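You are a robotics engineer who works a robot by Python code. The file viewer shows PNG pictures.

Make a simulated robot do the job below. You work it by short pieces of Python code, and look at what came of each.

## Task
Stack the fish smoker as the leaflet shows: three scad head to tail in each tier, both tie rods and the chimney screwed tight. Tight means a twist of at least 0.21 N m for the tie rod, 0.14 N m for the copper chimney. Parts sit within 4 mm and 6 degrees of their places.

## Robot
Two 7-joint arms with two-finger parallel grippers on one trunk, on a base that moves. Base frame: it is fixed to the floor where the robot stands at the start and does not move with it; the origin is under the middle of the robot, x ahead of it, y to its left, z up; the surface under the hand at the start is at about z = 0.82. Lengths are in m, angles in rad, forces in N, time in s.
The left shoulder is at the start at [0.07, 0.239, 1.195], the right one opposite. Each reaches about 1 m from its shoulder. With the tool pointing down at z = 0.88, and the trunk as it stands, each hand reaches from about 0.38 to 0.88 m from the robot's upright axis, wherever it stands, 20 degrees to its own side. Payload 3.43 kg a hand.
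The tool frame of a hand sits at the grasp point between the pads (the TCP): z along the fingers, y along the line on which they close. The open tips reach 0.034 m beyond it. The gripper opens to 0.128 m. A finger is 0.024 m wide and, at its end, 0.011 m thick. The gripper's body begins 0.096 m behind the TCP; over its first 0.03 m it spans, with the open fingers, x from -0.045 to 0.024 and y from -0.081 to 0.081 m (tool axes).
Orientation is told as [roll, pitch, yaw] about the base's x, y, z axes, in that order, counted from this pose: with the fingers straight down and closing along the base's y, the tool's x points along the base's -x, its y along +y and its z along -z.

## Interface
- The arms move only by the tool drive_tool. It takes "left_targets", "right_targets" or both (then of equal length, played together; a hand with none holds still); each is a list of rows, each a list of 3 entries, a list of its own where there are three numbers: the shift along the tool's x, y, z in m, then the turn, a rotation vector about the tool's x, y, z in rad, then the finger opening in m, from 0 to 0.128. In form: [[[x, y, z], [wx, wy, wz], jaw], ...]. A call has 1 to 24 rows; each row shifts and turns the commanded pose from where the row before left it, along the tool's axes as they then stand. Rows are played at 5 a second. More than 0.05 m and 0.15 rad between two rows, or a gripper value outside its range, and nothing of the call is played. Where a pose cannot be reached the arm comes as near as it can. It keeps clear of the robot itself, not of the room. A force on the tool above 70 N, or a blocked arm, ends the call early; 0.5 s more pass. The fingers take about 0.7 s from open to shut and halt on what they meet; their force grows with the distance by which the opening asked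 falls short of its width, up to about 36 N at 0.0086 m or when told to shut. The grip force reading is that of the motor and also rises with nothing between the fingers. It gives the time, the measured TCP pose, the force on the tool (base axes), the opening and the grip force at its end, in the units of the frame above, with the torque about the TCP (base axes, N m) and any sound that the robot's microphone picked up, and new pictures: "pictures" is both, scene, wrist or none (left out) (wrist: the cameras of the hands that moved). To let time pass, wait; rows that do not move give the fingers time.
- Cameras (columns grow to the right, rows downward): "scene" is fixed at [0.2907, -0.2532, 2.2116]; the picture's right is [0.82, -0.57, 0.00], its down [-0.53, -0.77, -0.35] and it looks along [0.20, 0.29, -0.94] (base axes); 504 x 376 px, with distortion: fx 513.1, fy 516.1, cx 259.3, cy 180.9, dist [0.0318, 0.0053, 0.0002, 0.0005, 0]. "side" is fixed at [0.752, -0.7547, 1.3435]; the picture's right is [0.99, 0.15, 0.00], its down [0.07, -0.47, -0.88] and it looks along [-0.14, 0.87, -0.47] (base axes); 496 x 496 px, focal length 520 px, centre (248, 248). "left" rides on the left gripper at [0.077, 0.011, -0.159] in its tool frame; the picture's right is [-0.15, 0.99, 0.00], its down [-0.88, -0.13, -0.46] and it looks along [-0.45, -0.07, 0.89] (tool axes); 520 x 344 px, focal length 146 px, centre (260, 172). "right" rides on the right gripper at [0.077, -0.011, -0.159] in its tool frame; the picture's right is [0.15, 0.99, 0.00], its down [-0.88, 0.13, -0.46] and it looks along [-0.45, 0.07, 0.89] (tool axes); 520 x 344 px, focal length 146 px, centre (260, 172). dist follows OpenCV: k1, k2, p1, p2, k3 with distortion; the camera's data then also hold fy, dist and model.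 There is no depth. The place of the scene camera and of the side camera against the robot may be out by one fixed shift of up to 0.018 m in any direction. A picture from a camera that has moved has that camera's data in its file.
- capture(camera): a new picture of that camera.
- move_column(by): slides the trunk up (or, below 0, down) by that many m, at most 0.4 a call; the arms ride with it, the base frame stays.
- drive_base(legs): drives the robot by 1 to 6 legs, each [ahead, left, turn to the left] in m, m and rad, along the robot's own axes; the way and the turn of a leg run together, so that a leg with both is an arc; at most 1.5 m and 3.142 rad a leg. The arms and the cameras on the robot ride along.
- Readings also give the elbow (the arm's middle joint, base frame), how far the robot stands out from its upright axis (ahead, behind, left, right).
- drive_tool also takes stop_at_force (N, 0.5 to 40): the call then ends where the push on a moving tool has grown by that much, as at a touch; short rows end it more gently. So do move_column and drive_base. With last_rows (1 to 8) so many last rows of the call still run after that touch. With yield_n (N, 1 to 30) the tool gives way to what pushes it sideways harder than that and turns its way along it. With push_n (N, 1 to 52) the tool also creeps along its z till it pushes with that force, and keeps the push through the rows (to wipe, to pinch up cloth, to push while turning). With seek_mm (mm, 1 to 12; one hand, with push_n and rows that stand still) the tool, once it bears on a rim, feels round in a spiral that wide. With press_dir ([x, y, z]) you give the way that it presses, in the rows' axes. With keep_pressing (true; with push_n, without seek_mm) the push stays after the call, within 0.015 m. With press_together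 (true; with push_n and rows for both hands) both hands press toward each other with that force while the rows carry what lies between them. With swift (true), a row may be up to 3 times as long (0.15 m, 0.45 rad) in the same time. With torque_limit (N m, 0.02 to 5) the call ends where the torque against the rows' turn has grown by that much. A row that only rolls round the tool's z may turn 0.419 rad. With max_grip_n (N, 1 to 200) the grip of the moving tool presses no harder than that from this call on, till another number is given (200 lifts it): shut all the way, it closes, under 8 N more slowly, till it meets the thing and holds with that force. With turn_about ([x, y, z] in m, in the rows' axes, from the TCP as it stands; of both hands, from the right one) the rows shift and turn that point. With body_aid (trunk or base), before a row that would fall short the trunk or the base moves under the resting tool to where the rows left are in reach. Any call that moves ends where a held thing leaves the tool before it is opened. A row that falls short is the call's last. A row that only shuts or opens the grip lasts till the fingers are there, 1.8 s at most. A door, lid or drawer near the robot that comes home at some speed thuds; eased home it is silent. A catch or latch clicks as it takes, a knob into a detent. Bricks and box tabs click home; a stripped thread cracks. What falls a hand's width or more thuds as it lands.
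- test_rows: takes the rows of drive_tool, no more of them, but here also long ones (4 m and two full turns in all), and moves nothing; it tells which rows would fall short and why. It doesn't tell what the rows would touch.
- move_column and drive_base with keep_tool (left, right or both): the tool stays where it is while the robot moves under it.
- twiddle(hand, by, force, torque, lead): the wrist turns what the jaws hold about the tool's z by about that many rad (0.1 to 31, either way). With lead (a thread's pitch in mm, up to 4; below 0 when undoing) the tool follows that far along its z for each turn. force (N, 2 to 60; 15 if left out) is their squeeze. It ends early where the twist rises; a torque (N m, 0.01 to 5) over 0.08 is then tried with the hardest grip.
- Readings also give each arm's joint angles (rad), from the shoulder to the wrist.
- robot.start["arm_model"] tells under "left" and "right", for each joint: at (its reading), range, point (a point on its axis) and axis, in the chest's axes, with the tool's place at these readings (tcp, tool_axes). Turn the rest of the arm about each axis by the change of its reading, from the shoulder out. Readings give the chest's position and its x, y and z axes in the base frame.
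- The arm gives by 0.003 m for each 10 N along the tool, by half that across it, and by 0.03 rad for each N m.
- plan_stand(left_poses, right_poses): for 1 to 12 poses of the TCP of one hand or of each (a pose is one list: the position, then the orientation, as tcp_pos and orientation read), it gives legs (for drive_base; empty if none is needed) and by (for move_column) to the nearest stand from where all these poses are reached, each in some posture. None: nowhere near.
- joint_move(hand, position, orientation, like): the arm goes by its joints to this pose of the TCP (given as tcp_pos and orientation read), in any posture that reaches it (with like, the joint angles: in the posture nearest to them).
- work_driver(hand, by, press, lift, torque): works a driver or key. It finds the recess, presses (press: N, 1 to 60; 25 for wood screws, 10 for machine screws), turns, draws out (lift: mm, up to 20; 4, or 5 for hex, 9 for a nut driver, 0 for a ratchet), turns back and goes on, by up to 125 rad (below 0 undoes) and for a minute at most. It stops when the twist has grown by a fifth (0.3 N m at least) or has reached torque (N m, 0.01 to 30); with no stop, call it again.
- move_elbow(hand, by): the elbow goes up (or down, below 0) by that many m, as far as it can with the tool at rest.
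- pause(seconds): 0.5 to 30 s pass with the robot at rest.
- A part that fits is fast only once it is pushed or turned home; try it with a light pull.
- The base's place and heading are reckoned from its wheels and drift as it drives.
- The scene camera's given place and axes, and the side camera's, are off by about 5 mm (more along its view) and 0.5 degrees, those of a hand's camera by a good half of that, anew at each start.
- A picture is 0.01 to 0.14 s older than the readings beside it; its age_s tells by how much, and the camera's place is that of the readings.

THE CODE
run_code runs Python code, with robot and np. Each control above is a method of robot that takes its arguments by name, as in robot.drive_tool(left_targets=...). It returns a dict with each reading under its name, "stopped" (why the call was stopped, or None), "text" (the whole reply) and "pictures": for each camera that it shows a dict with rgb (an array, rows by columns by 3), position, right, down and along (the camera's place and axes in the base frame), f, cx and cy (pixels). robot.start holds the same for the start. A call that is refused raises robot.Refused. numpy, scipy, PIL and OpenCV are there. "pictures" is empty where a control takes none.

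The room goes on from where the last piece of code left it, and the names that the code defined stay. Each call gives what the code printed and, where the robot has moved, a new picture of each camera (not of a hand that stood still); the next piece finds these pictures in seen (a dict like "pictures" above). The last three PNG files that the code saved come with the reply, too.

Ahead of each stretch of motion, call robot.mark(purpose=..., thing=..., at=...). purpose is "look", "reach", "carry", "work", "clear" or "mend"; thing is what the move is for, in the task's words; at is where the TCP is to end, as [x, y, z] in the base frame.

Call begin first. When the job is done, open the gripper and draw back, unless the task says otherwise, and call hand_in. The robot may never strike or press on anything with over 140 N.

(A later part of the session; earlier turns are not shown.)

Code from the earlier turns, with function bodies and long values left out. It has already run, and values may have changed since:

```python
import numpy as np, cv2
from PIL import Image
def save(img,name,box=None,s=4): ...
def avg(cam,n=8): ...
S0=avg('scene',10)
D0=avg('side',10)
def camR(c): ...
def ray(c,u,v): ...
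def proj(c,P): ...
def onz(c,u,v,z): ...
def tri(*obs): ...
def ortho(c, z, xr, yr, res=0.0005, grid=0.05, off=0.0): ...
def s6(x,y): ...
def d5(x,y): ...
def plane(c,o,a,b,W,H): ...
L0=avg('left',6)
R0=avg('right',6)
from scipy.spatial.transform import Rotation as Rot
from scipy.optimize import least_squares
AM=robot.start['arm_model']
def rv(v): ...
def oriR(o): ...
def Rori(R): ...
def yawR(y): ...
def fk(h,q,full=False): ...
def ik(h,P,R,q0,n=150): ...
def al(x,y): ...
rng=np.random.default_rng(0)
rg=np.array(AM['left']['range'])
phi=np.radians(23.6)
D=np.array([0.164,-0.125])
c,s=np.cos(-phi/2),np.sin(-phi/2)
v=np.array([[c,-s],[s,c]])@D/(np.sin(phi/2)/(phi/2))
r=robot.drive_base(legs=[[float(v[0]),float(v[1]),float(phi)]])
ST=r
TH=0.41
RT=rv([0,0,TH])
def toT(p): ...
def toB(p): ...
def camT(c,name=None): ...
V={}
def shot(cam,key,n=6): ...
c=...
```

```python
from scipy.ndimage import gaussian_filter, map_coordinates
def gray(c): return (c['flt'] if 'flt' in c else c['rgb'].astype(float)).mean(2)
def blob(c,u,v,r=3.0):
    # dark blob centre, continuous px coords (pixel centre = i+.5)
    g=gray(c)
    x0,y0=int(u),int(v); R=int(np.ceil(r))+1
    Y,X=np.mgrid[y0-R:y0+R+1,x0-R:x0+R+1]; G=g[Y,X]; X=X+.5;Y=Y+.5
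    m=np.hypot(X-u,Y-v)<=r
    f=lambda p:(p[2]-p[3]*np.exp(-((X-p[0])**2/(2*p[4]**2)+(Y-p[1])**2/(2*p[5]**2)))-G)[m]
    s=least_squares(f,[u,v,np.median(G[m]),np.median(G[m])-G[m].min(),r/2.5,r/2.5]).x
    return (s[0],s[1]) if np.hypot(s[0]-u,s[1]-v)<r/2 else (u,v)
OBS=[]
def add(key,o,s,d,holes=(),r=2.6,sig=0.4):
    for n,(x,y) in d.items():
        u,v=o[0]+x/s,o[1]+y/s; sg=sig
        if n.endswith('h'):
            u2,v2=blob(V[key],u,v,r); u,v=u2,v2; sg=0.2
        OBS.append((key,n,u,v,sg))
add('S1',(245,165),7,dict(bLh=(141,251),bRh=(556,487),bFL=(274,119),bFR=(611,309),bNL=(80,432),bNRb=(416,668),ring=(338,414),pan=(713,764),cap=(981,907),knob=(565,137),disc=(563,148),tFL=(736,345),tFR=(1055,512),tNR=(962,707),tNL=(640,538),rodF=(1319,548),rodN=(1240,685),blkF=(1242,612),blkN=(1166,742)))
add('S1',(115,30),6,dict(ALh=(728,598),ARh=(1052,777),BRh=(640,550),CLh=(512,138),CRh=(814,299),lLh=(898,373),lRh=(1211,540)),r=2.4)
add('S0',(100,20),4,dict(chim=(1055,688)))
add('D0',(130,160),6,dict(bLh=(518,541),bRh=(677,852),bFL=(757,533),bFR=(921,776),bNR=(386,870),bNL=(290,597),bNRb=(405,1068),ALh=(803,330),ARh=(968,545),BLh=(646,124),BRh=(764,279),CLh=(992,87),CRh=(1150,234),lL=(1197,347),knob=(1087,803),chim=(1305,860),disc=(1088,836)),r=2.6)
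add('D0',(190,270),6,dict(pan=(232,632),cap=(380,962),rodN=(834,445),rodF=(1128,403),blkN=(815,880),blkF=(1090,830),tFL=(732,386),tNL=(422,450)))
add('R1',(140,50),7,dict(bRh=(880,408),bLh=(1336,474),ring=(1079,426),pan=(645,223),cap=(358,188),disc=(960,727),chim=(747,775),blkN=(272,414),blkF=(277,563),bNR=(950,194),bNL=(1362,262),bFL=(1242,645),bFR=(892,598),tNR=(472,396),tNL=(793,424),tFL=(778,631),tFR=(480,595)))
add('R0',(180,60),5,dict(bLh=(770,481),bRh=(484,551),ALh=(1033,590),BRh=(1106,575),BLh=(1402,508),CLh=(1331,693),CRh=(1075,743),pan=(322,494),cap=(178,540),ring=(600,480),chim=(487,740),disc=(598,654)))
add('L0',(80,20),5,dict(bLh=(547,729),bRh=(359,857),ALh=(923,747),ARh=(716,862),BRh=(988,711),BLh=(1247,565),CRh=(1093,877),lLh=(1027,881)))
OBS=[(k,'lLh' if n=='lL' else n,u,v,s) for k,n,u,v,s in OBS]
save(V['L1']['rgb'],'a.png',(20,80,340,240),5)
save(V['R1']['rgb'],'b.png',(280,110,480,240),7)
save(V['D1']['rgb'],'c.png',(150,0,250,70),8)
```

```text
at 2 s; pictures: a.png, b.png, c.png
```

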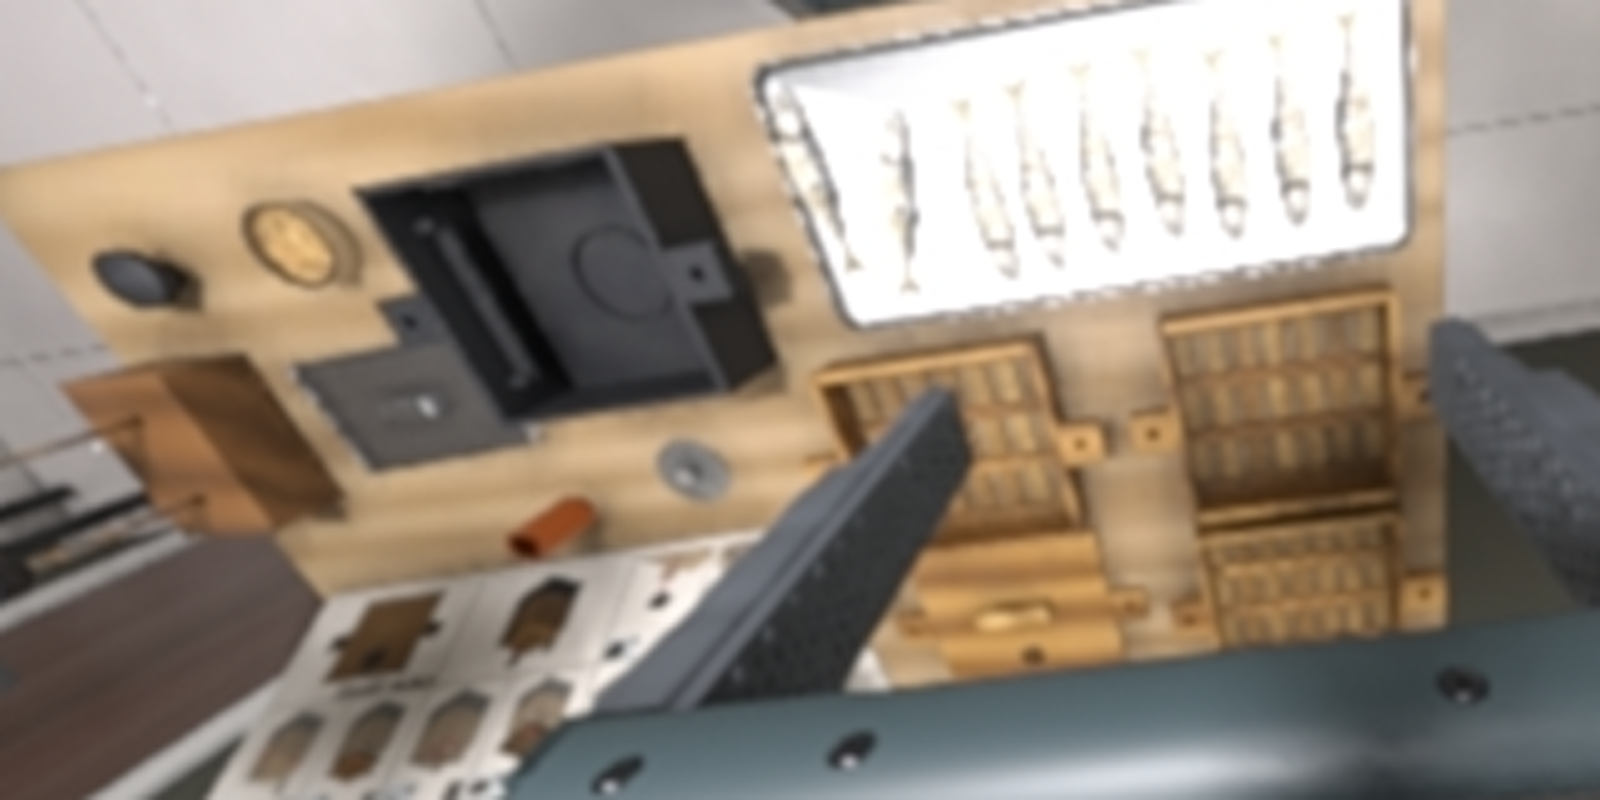

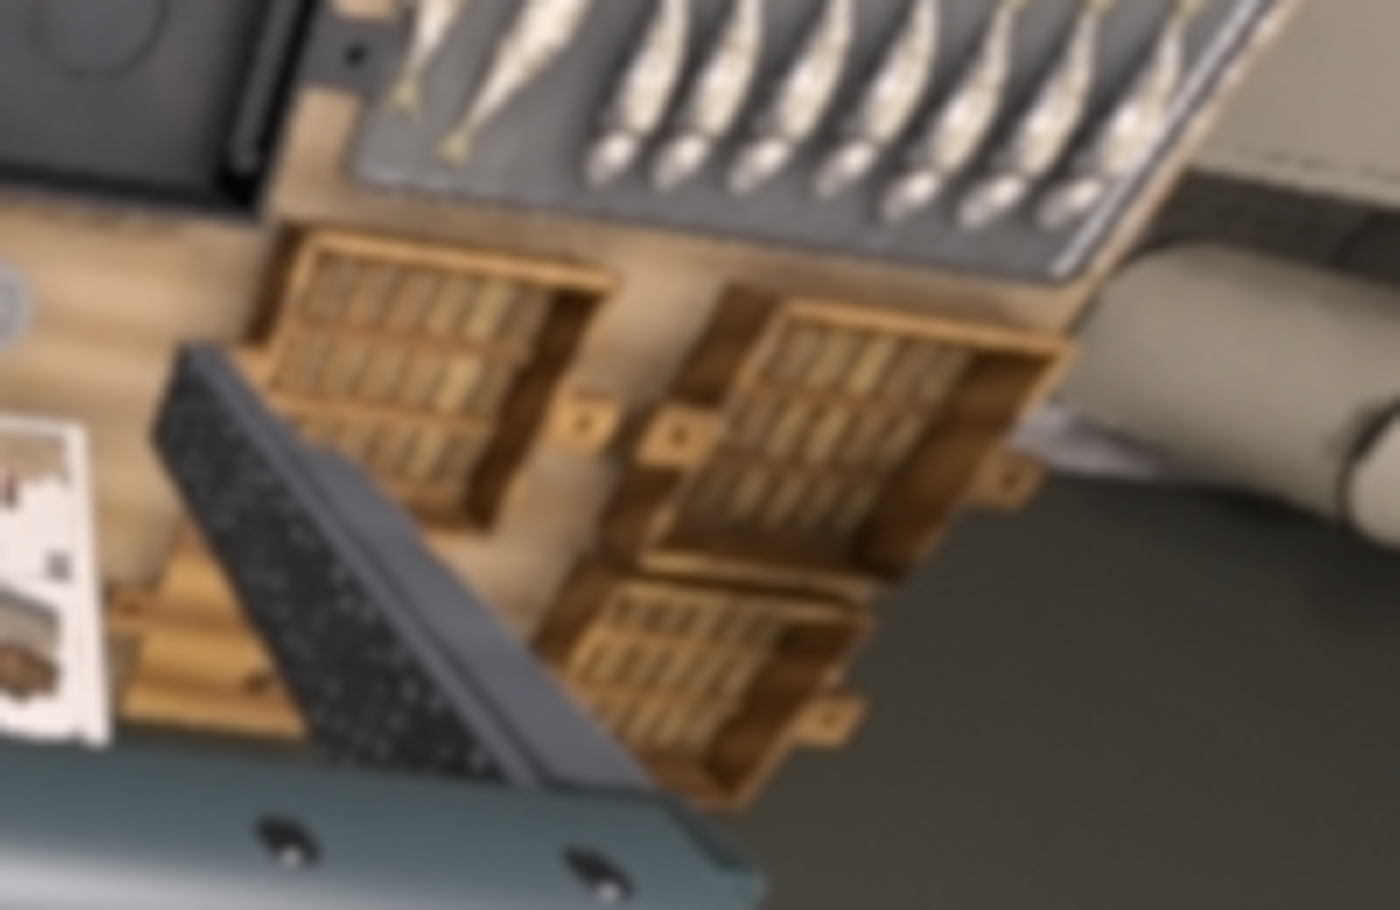

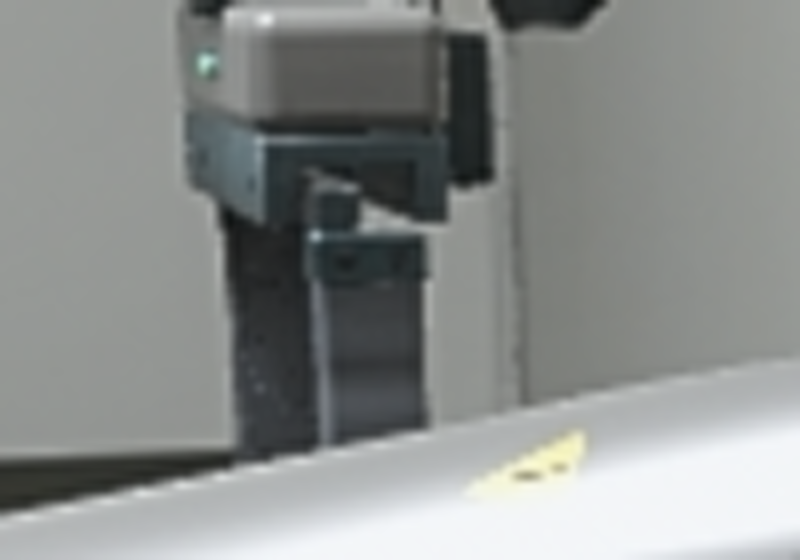

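```python
add('L1',(20,80),5,dict(bLh=(698,273),bRh=(408,323),ALh=(1081,443),BRh=(1154,434),CLh=(1424,594),CRh=(1187,617),lLh=(1131,605),pan=(292,243),cap=(138,280),disc=(692,469),chim=(527,545),bNR=(352,189),bFL=(733,394),bFR=(505,424),tNR=(290,366),tFR=(374,472),blkN=(136,421),blkF=(198,499)))
add('R1',(280,110),7,dict(ALh=(585,424),BRh=(679,435),BLh=(1011,480),CLh=(830,716)))
def corr(c,x):
    # x: 3 shift (camera axes), 3 turn (camera axes)
    R=camR(c); c=dict(c); c['position']=c['position']+R.T@x[:3]
    R2=rv(x[3:6]).T@R; c['right'],c['down'],c['along']=R2; return c
CAL={n:np.zeros(6) for n in ('scene','side','left','right')}; DRIFT=np.zeros(3)
def drift(c,d):
    c=dict(c); Rz=rv([0,0,d[2]])
    c['position']=Rz@c['position']+[d[0],d[1],0]
    for k in ('right','down','along'): c[k]=Rz@c[k]
    return c
def C(key,cal=None,dr=None):
    c=V[key] if isinstance(key,str) else key
    cal=cal or CAL; c=corr(c,cal[c['name']])
    if isinstance(key,str) and key in('L0','R0'): c=drift(c,DRIFT if dr is None else dr)
    return c
names=sorted({o[1] for o in OBS}); names=[n for n in names if sum(o[1]==n for o in OBS)>1]
PT={n:tri(*[(V[k],u,v) for k,m,u,v,s in OBS if m==n])[0] for n in names}
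CN=['scene','side','left','right']
def unpack(x):
    return {n:x[6*i:6*i+6] for i,n in enumerate(CN)},x[24:27],x[27:30],{n:x[30+3*i:33+3*i] for i,n in enumerate(names)}
def res(x,show=False):
    cal,dr,sh,pt=unpack(x); cs={k:C(k,cal,dr) for k in V}; r=[]
    for k,n,u,v,s in OBS:
        if n in pt:
            e=(proj(cs[k],pt[n])-[u,v]); r+=list(e/s)
            if show and np.abs(e).max()>2*s: print(k,n,np.round(e,2))
    for n in CN:
        if n in('scene','side'):
            r+=list((cal[n][:3]-camR(V['S0' if n=='scene' else 'D0'])@sh)/[0.005,0.005,0.008])+list(cal[n][3:]/0.009)
        else: r+=list(cal[n][:3]/0.0025)+list(cal[n][3:]/0.006)
    r+=list(dr/[0.003,0.003,0.005])+list(sh/0.012)
    for a_,b_ in (('bLh','bRh'),('bFL','bNL'),('bFR','bNL'),('bNR','bFL'),('ALh','CRh'),('ARh','BLh'),('CLh','BRh'),('ALh','ARh'),('BLh','BRh'),('tFL','tNR'),('tFR','tNL'),('rodN','rodF')): r.append((pt[a_][2]-pt[b_][2])/0.0005)
    return np.array(r)
x0=np.r_[np.zeros(30),np.concatenate([PT[n] for n in names])]
s=least_squares(res,x0,loss='soft_l1',x_scale=0.005)
CAL,DRIFT,sh,PT=unpack(s.x); res(s.x,True)
np.set_printoptions(precision=4,suppress=True,linewidth=160)
print(CAL,DRIFT,sh)
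for n in names: print(n,PT[n])
save(V['D0']['rgb'],'a.png',(55,0,225,205),6)
```

```text
R1 bNL [ 0.52 -0.87]
R0 CLh [-0.46  0.05]
R0 CRh [-0.09  0.95]
L0 bLh [ 0.21 -0.58]
L0 bRh [ 0.25 -0.69]
L0 ALh [-0.03 -0.44]
L0 ARh [ 0.06 -0.5 ]
L0 lLh [0.5  0.42]
L1 CLh [0.08 0.98]
L1 lLh [-0.27 -0.55]
L1 bFL [-0.95  0.16]
R1 CLh [0.4  0.04]
{'scene': array([-0.0007,  0.0016, -0.0179, -0.005 ,  0.0018, -0.0002]), 'side': array([-0.0127, -0.0046,  0.0004,  0.0095,  0.0058,  0.0123]), 'left': array([ 0.0003,  0.0013,  0.002 ,  0.0018,  0.0066, -0.012 ]), 'right': array([ 0.0004, -0.0008, -0.0014, -0.0052,  0.0055, -0.0019])} [ 0.0009 -0.0014 -0.0067] [-0.0076  0.0001  0.0073]
ALh [0.6945 0.0559 0.8618]
ARh [ 0.6961 -0.128   0.862 ]
BLh [0.6932 0.2913 0.8617]
BRh [0.6942 0.1072 0.8617]
CLh [0.8561 0.2931 0.8617]
CRh [0.8574 0.1093 0.8616]
bFL [ 0.6172 -0.1503  0.89  ]
bFR [ 0.6195 -0.3027  0.8905]
bLh [ 0.5433 -0.1363  0.8908]
bNL [ 0.4698 -0.1535  0.8903]
bNR [ 0.4723 -0.3062  0.89  ]
bNRb [ 0.4729 -0.3066  0.826 ]
bRh [ 0.5463 -0.3201  0.8908]
blkF [ 0.6463 -0.5656  0.8732]
blkN [ 0.5866 -0.5625  0.8727]
cap [ 0.503  -0.5337  0.8436]
chim [ 0.7121 -0.3529  0.879 ]
disc [ 0.6922 -0.2511  0.8263]
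knob [ 0.6923 -0.2496  0.8372]
lLh [0.8607 0.0592 0.8321]
pan [ 0.4972 -0.4226  0.8398]
ring [ 0.5446 -0.2279  0.8252]
rodF [ 0.6442 -0.5615  0.9793]
rodN [ 0.5851 -0.5583  0.9794]
tFL [ 0.6547 -0.3505  0.8277]
tFR [ 0.6602 -0.4918  0.8288]
tNL [ 0.5645 -0.3557  0.8289]
tNR [ 0.5724 -0.4957  0.8277]
at 2 s; pictures: a.png
```

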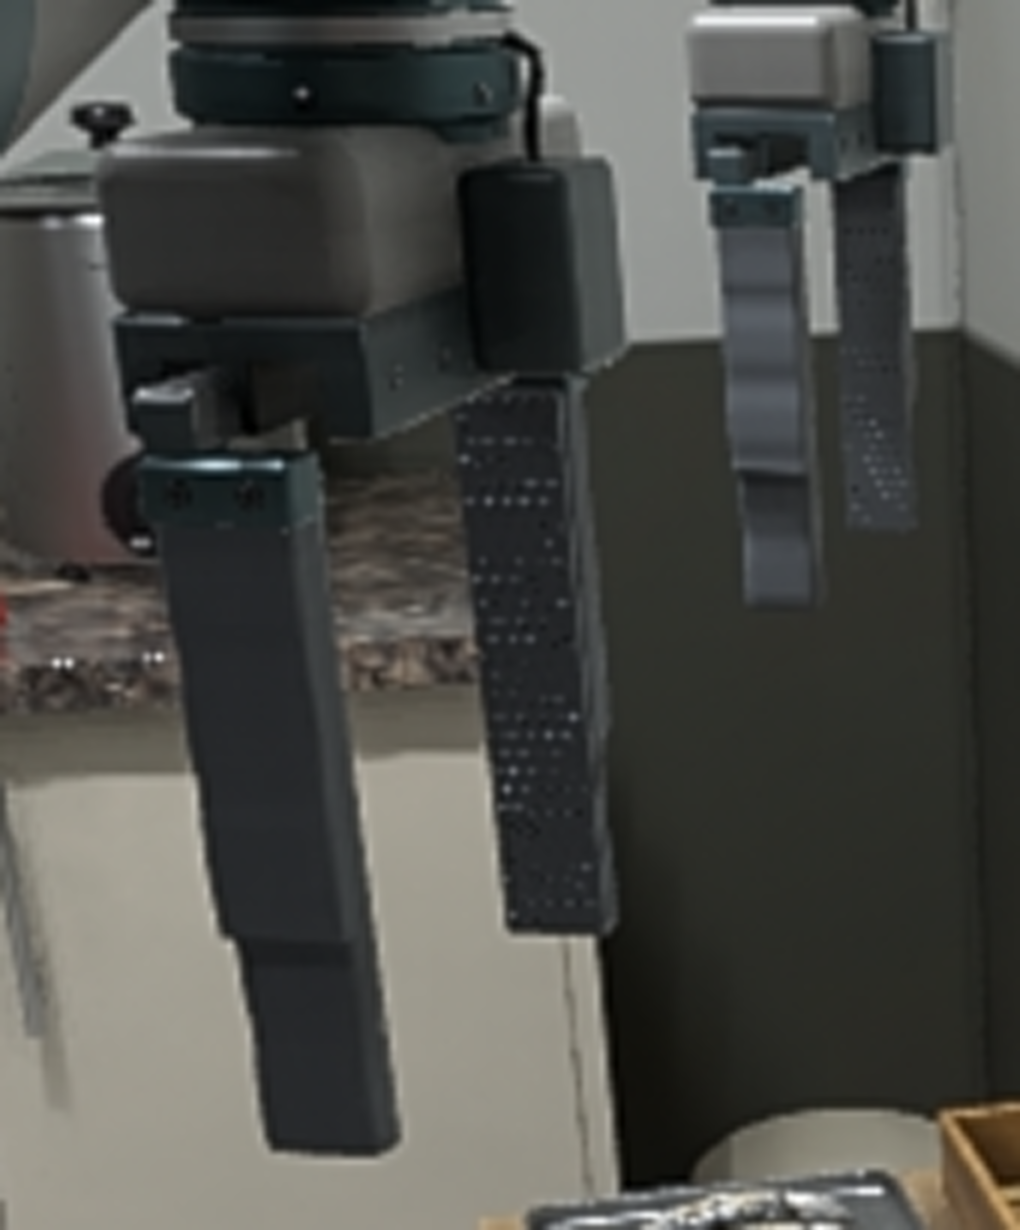

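```python
def pose(h,r=None):
    r=r or ST
    return toT(r[h+'_tcp_pos']), RT.T@oriR(r[h+'_orientation'])
def yawof(R): return np.degrees(Rori(R))
def Y(deg): return yawR(np.radians(deg))
def rep(r,h):
    p,R=pose(h,r); print(h,'p',p,'rpy',np.round(yawof(R),2),'w',r[h+'_width'],'grip',r[h+'_finger_force'],'F',toT(r[h+'_contact_force']).round(1),'T',toT(r[h+'_torque']).round(3),'q',np.round(r[h+'_joint angles'],2),'stopped:',r['stopped'])
    ex=[l for l in r['text'].split('\n') if not any(l.startswith(k) for k in ('left_','right_','time_s','trunk','robot x','stands','chest'))]
    if ex: print('  ',ex)
def view(c,box,s,pts=None,lines=None,gam=1.0,name=None):
    img=(c['flt'] if 'flt' in c else c['rgb'].astype(float))[box[1]:box[3],box[0]:box[2]]
    im=cv2.resize(np.ascontiguousarray(img),None,fx=s,fy=s,interpolation=cv2.INTER_CUBIC).clip(0,255)
    im=(255*(im/255)**gam).astype(np.uint8)
    f=lambda P:((proj(c,P)-box[:2])*s-0.5)
    for P in (pts if pts is not None else []):
        q=f(np.array(P)); cv2.drawMarker(im,(int(round(q[0])),int(round(q[1]))),(255,0,0),0,9,1)
    for Ln in (lines or []):
        q=f(np.array(Ln)); cv2.polylines(im,[np.round(q*16).astype(np.int32)],False,(0,255,0),1,cv2.LINE_AA,4)
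    if name: Image.fromarray(im).save(name)
    return im
def circ(c,r,n=48):
    t=np.linspace(0,2*np.pi,n+1); return np.array(c)+r*np.stack([np.cos(t),np.sin(t),0*t],1)
def fingers(p,R,w):
    out=[]
    for sg in (1,-1):
        y0,y1=sg*w/2,sg*(w/2+0.011)
        for L in ([[.012,y0,-.03],[.012,y0,.034],[-.012,y0,.034],[-.012,y0,-.03]],[[.012,y1,0],[.012,y1,.034],[-.012,y1,.034],[-.012,y1,0]],[[.012,y0,.034],[.012,y1,.034]],[[-.012,y0,.034],[-.012,y1,.034]]):
            out.append(p+np.array(L)@R.T)
    return out
from scipy.spatial.transform import Slerp
def plan(h,wps,v=0.04,w=0.13,blend=0.5,jawstart=None,start=None,nmin=2):
    # wps: (pos,R,jaw) in the table frame; returns absolute samples
    p0,R0_=start if start else pose(h); j0=ST[h+'_width'] if jawstart is None else jawstart
    Ps=[p0]+[np.array(a[0],float) for a in wps]; Rs=[R0_]; Js=[j0]
    for a in wps: Rs.append(Rs[-1] if a[1] is None else a[1]); Js.append(Js[-1] if a[2] is None else a[2])
    d=[max(np.linalg.norm(Ps[i+1]-Ps[i])/v,Rot.from_matrix(Rs[i].T@Rs[i+1]).magnitude()/w,1e-3) for i in range(len(wps))]
    S=np.r_[0,np.cumsum(d)]; Ltot=S[-1]
    n=max(nmin,int(np.ceil(Ltot+1.2)))
    wt=np.ones(n)
    if n>=3: wt[0]=0.5; wt[-1]=0.35
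    if n>=6: wt[-2]=0.8
    while Ltot/wt.sum()>1.0001: wt=np.insert(wt,1,1.)
    t=np.cumsum(wt)/wt.sum()*Ltot; t[-1]=Ltot
    sl=Slerp(S,Rot.from_matrix(np.array(Rs))); out=[]
    pos=lambda s:np.array([np.interp(s,S,[P[k] for P in Ps]) for k in range(3)])
    for s_ in t:
        b=min(blend*2,s_,Ltot-s_)
        P=np.mean([pos(s_+k*b) for k in np.linspace(-1,1,9)],0)
        out.append((P,sl(min(s_,Ltot)).as_matrix(),float(np.interp(s_,S,Js))))
    return out
def torows(h,smp,start=None):
    p,R=start if start else pose(h); rows=[]
    for P,Q,j in smp:
        rows.append([[float(x) for x in R.T@(P-p)],[float(x) for x in Rot.from_matrix(R.T@Q).as_rotvec()],float(np.clip(j,0,0.128))]); p,R=P,Q
    return rows
JAW={'left':0.128,'right':0.128}
def go(h,wps,test=False,v=0.04,w=0.13,blend=0.5,nmin=2,quiet=False,**kw):
    global ST
    smp=plan(h,wps,v,w,blend,JAW[h],nmin=nmin); rows=torows(h,smp)
    if test:
        print(len(rows),robot.test_rows(**{h+'_targets':rows[:24]})['text']); return
    for i in range(0,len(rows),24):
        ST=robot.drive_tool(**{h+'_targets':rows[i:i+24]},**kw)
        if ST['stopped']: break
    JAW[h]=smp[-1][2]
    if not quiet: rep(ST,h)
    return ST
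def grip(h,j,n=1,**kw):
    global ST
    ST=robot.drive_tool(**{h+'_targets':[[[0,0,0],[0,0,0],float(j)]]*n},**kw); JAW[h]=j; rep(ST,h); return ST
def mark(p,t,at): robot.mark(purpose=p,thing=t,at=[float(round(x,4)) for x in toB(at)])
POSE={}
for k,h,r_ in (('R1','right',ST),('L1','left',ST),('R0','right',robot.start),('L0','left',robot.start)): POSE[k]=pose(h,r_)+(r_[h+'_width'],)
a=view(C('R1'),(150,130,350,220),7,lines=fingers(*POSE['R1']),gam=0.7)
b=view(C('L1'),(150,130,350,220),7,lines=fingers(*POSE['L1']),gam=0.7)
Image.fromarray(np.vstack([a,b])).save('a.png')
Rz=rv([0,0,DRIFT[2]]); dd=np.r_[DRIFT[:2],0]
view(C('D0'),(75,60,225,205),8,lines=fingers(Rz@POSE['R0'][0]+dd,Rz@POSE['R0'][1],.128)+fingers(Rz@POSE['L0'][0]+dd,Rz@POSE['L0'][1],.128),name='b.png')
view(C('S1'),(150,80,410,220),6,lines=fingers(*POSE['R1'])+fingers(*POSE['L1']),name='c.png')
```

```text
at 2 s; pictures: a.png, b.png, c.png
```

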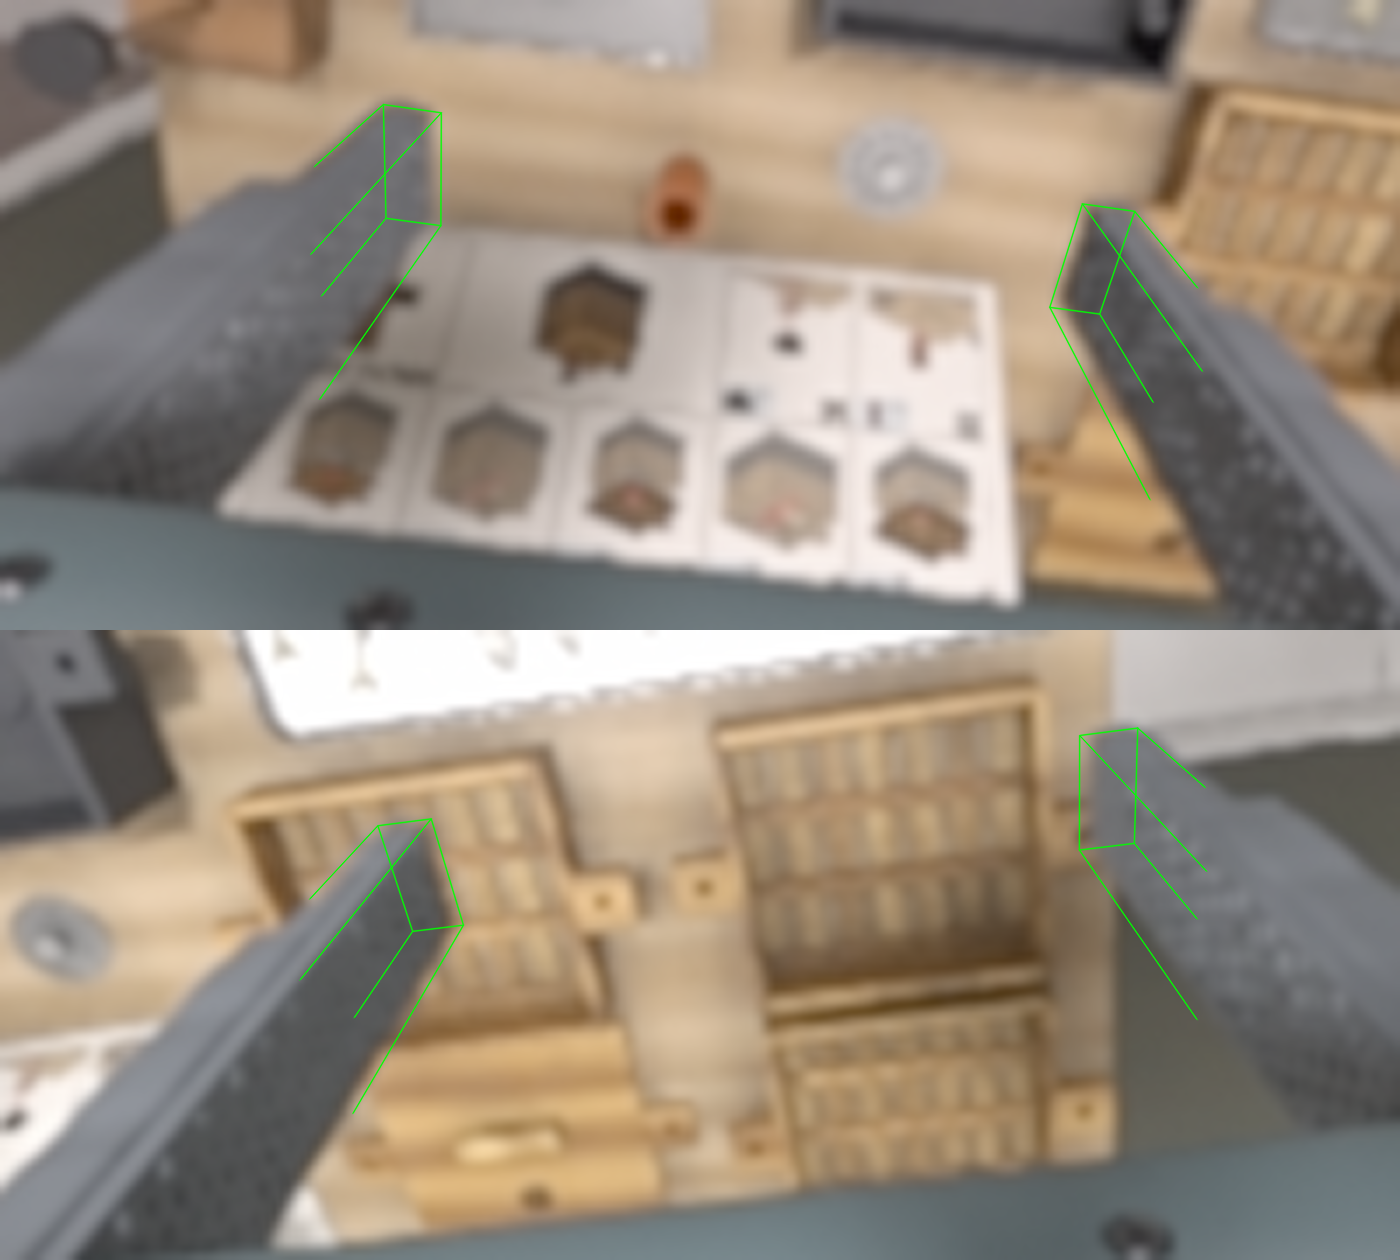

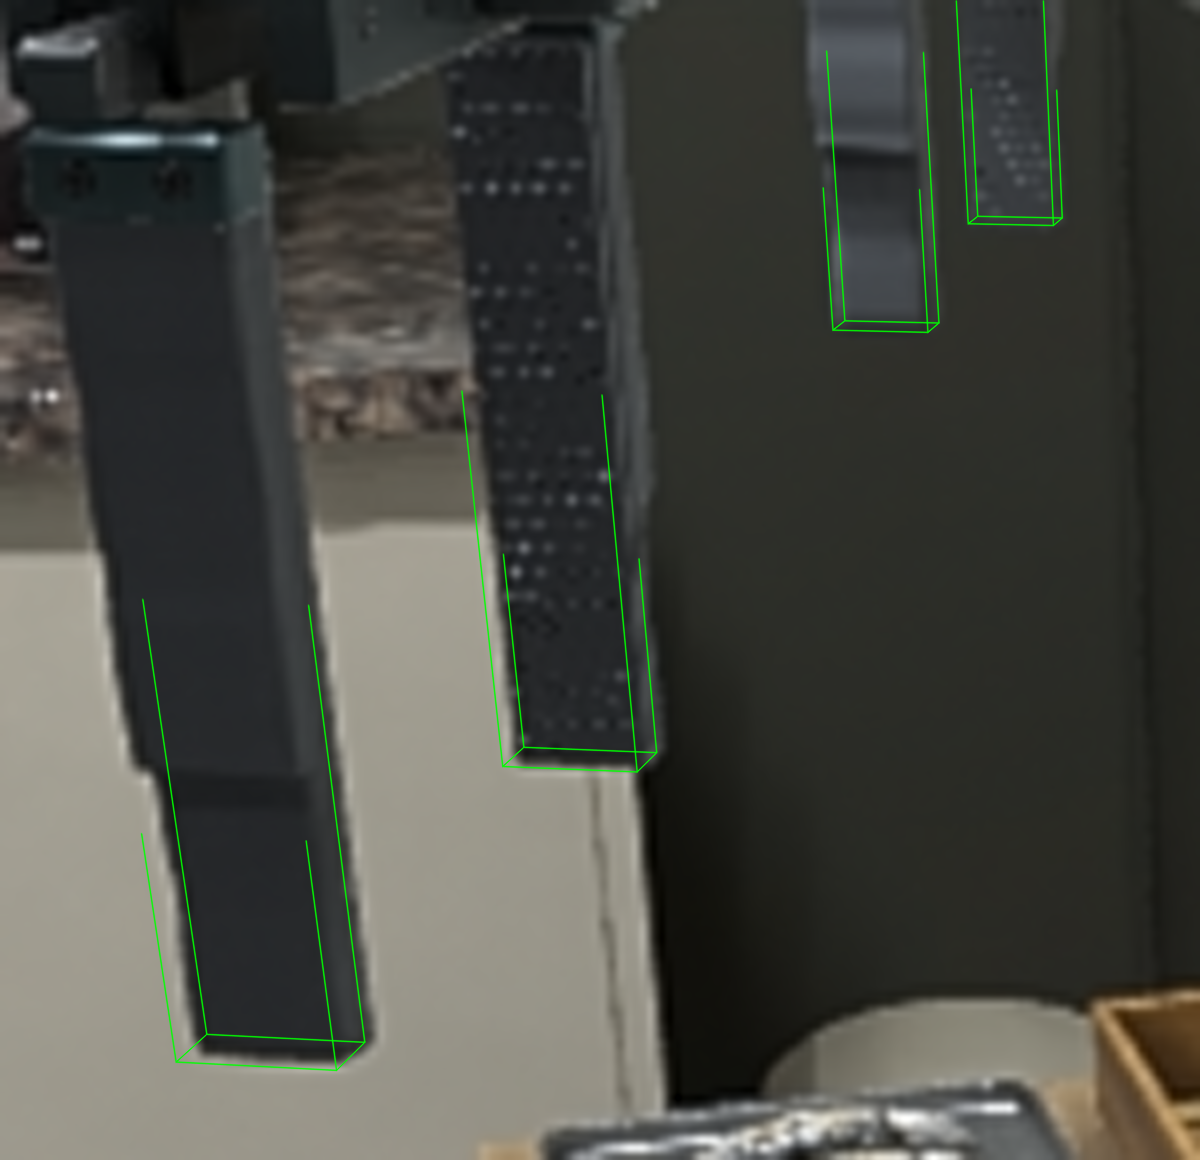

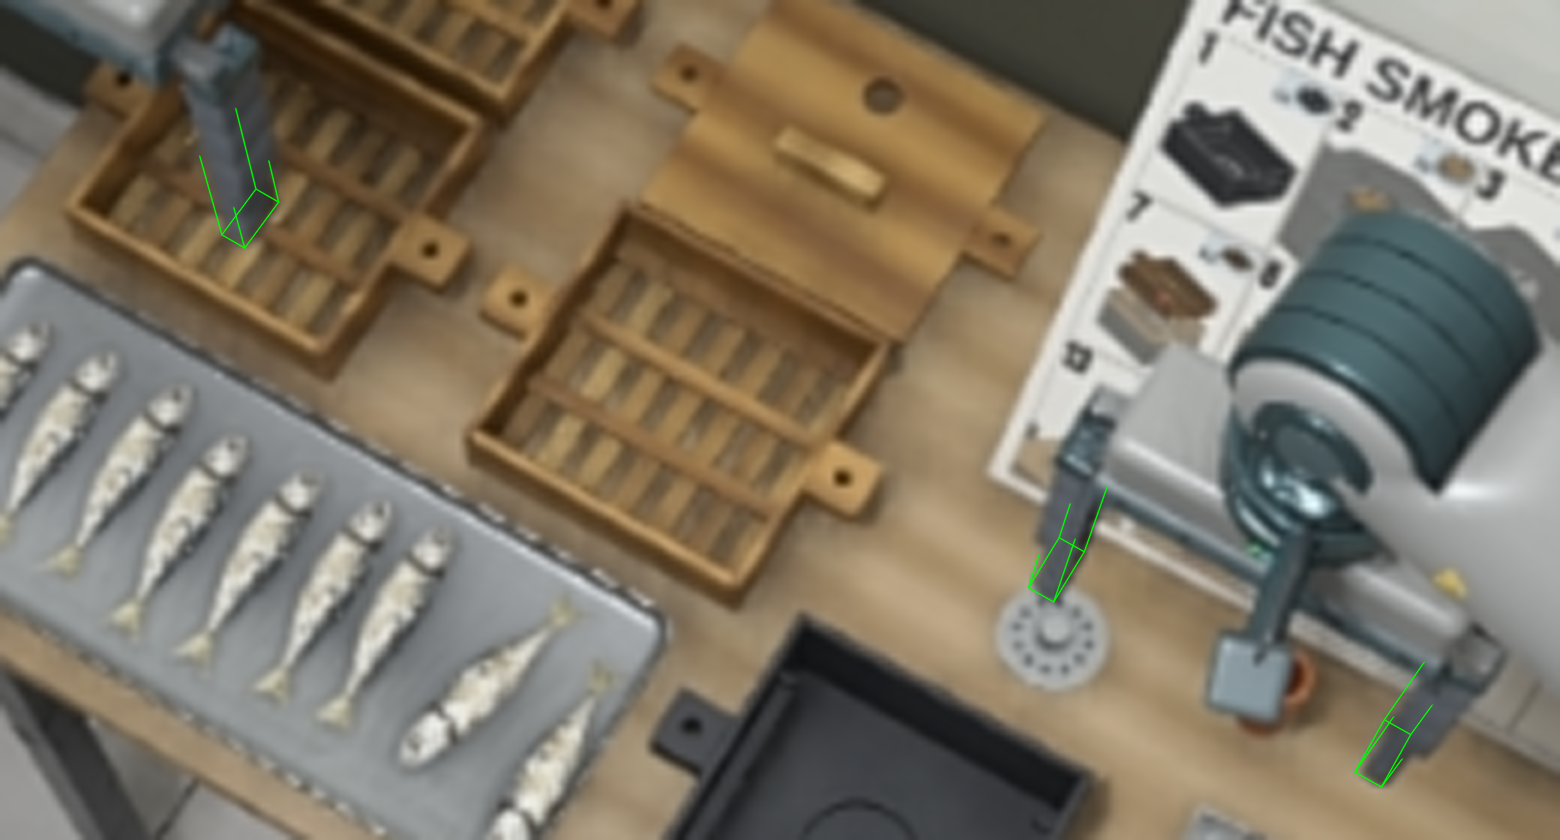

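```python
wp=[((0.497,-0.4226,0.99),Y(-85),0.085),((0.497,-0.4226,0.90),Y(-90),0.074)]
go('right',wp,test=True)
mark('reach','chip pan',(0.497,-0.4226,0.86))
go('right',wp)
def hshot(h,key,n=4):
    global ST
    shot(h,key,n); POSE[key]=pose(h)+(ST[h+'_width'],); return C(key)
c=hshot('right','R2')
view(c,(120,20,400,230),5,lines=[circ(PT['pan'],0.027)]+fingers(*POSE['R2']),name='a.png')
```

```text
16 every row is in reach
right p [ 0.4954 -0.4257  0.8988] rpy [ -0.11   0.17 -90.07] w 0.074 grip 0.0 F [-0.3  0.1 -0.6] T [ 0.018 -0.008  0.   ] q [ 1.54  0.98 -1.75  2.47 -1.74  1.45 -0.07] stopped: None
   ["right joints allow a turn about the tool's z of: [2.967, -2.967]"]
at 7 s; pictures: scene, right, side, a.png
```

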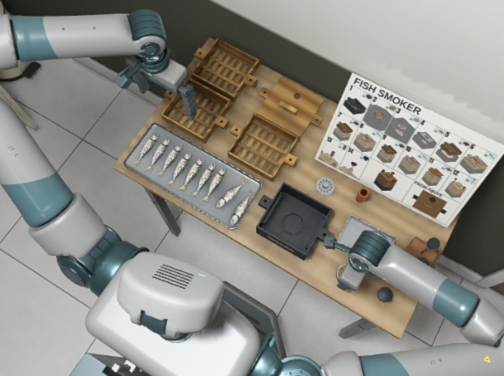

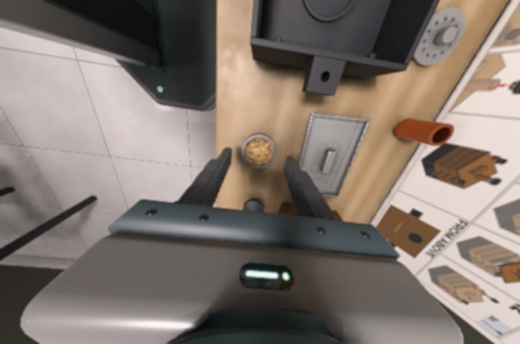

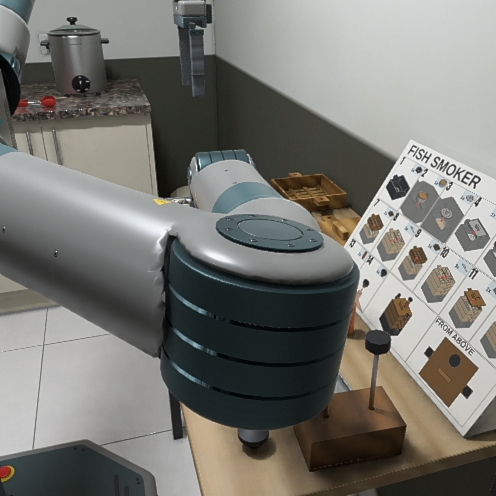

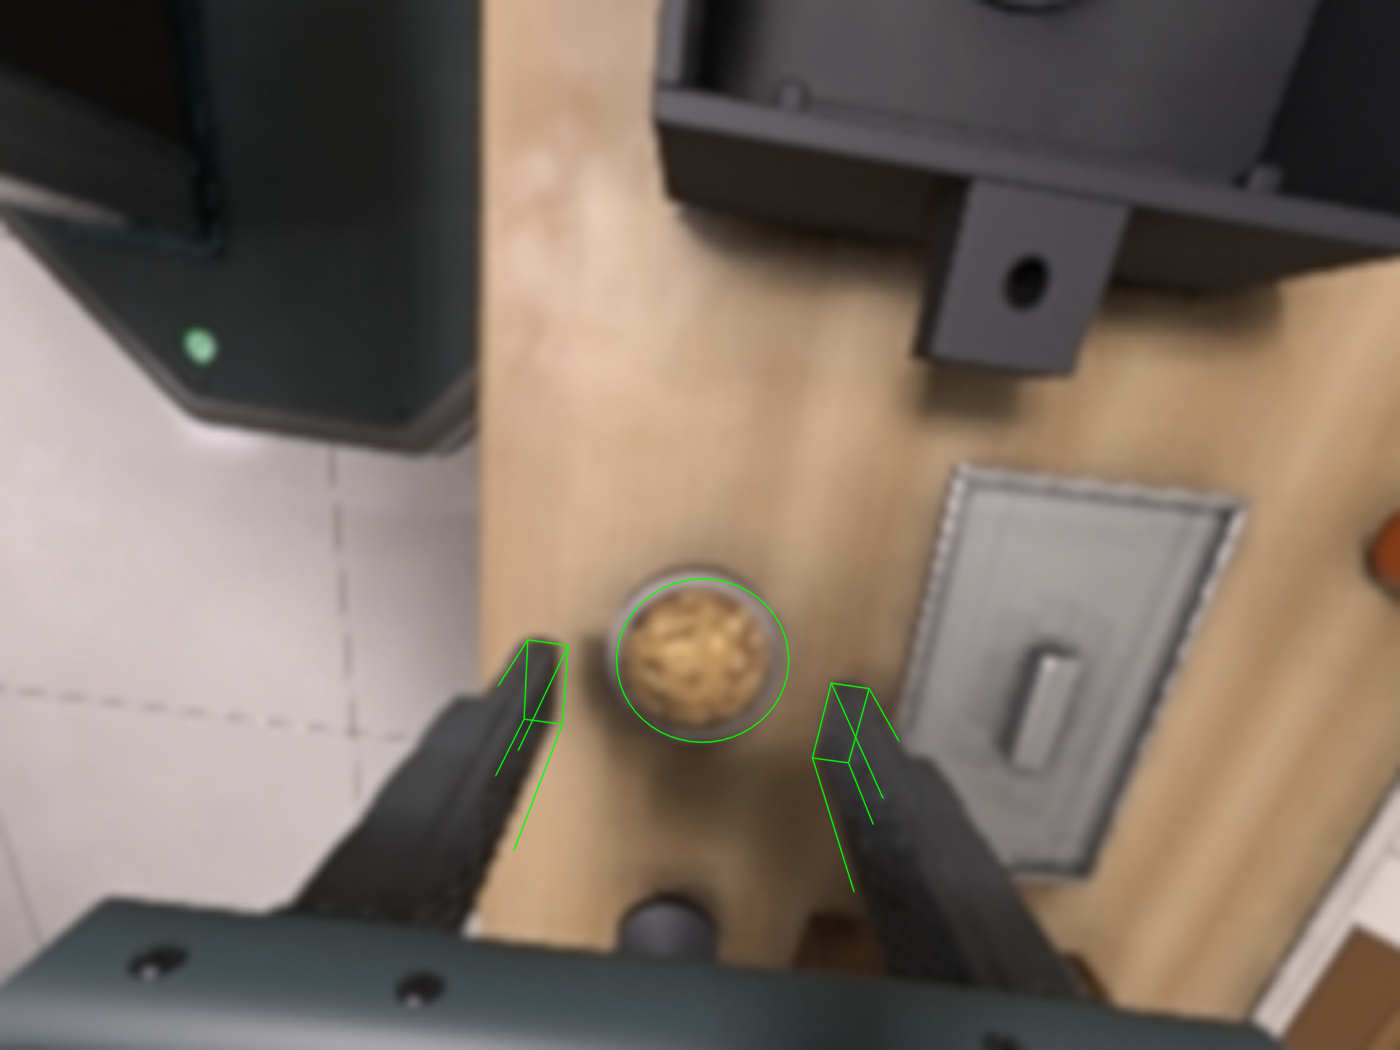

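```python
# camera mount (reported) in the tool frame, so the TCP can be told from any picture
def mount(key):
    p,R,_=POSE[key]; c=V[key]; return R.T@(c['position']-p), camR(c)@R
for k in ('R0','R1','R2','L0','L1'): print(k,mount(k)[0],mount(k)[1].ravel())
view(C('R2'),(230,0,520,200),5,name='a.png',gam=0.75,pts=[PT[n] for n in ('bRh','bNR','bFR','bNRb','tNL','tFL','tNR','tFR','disc','knob','chim','pan')])
view(C('R2'),(360,60,520,344),4,name='b.png')
```

```text
R0 [ 0.0774 -0.0113 -0.1578] [ 0.1464  0.9892 -0.0005 -0.8811  0.1301 -0.4546 -0.4497  0.0671  0.8907]
R1 [ 0.0795 -0.0113 -0.1568] [ 0.1455  0.9894 -0.0003 -0.88    0.1294 -0.4569 -0.4519  0.0667  0.8896]
R2 [ 0.0798 -0.0125 -0.1577] [ 0.1471  0.9892 -0.0023 -0.8802  0.1299 -0.4567 -0.4515  0.0692  0.8896]
L0 [ 0.0771  0.012  -0.1594] [-0.1457  0.9893  0.0001 -0.8811 -0.1297 -0.4547 -0.4498 -0.0663  0.8906]
L1 [ 0.0783  0.0126 -0.1588] [-0.1465  0.9893 -0.0001 -0.8812 -0.1305 -0.4546 -0.4496 -0.0665  0.8907]
at 7 s; pictures: a.png, b.png
```

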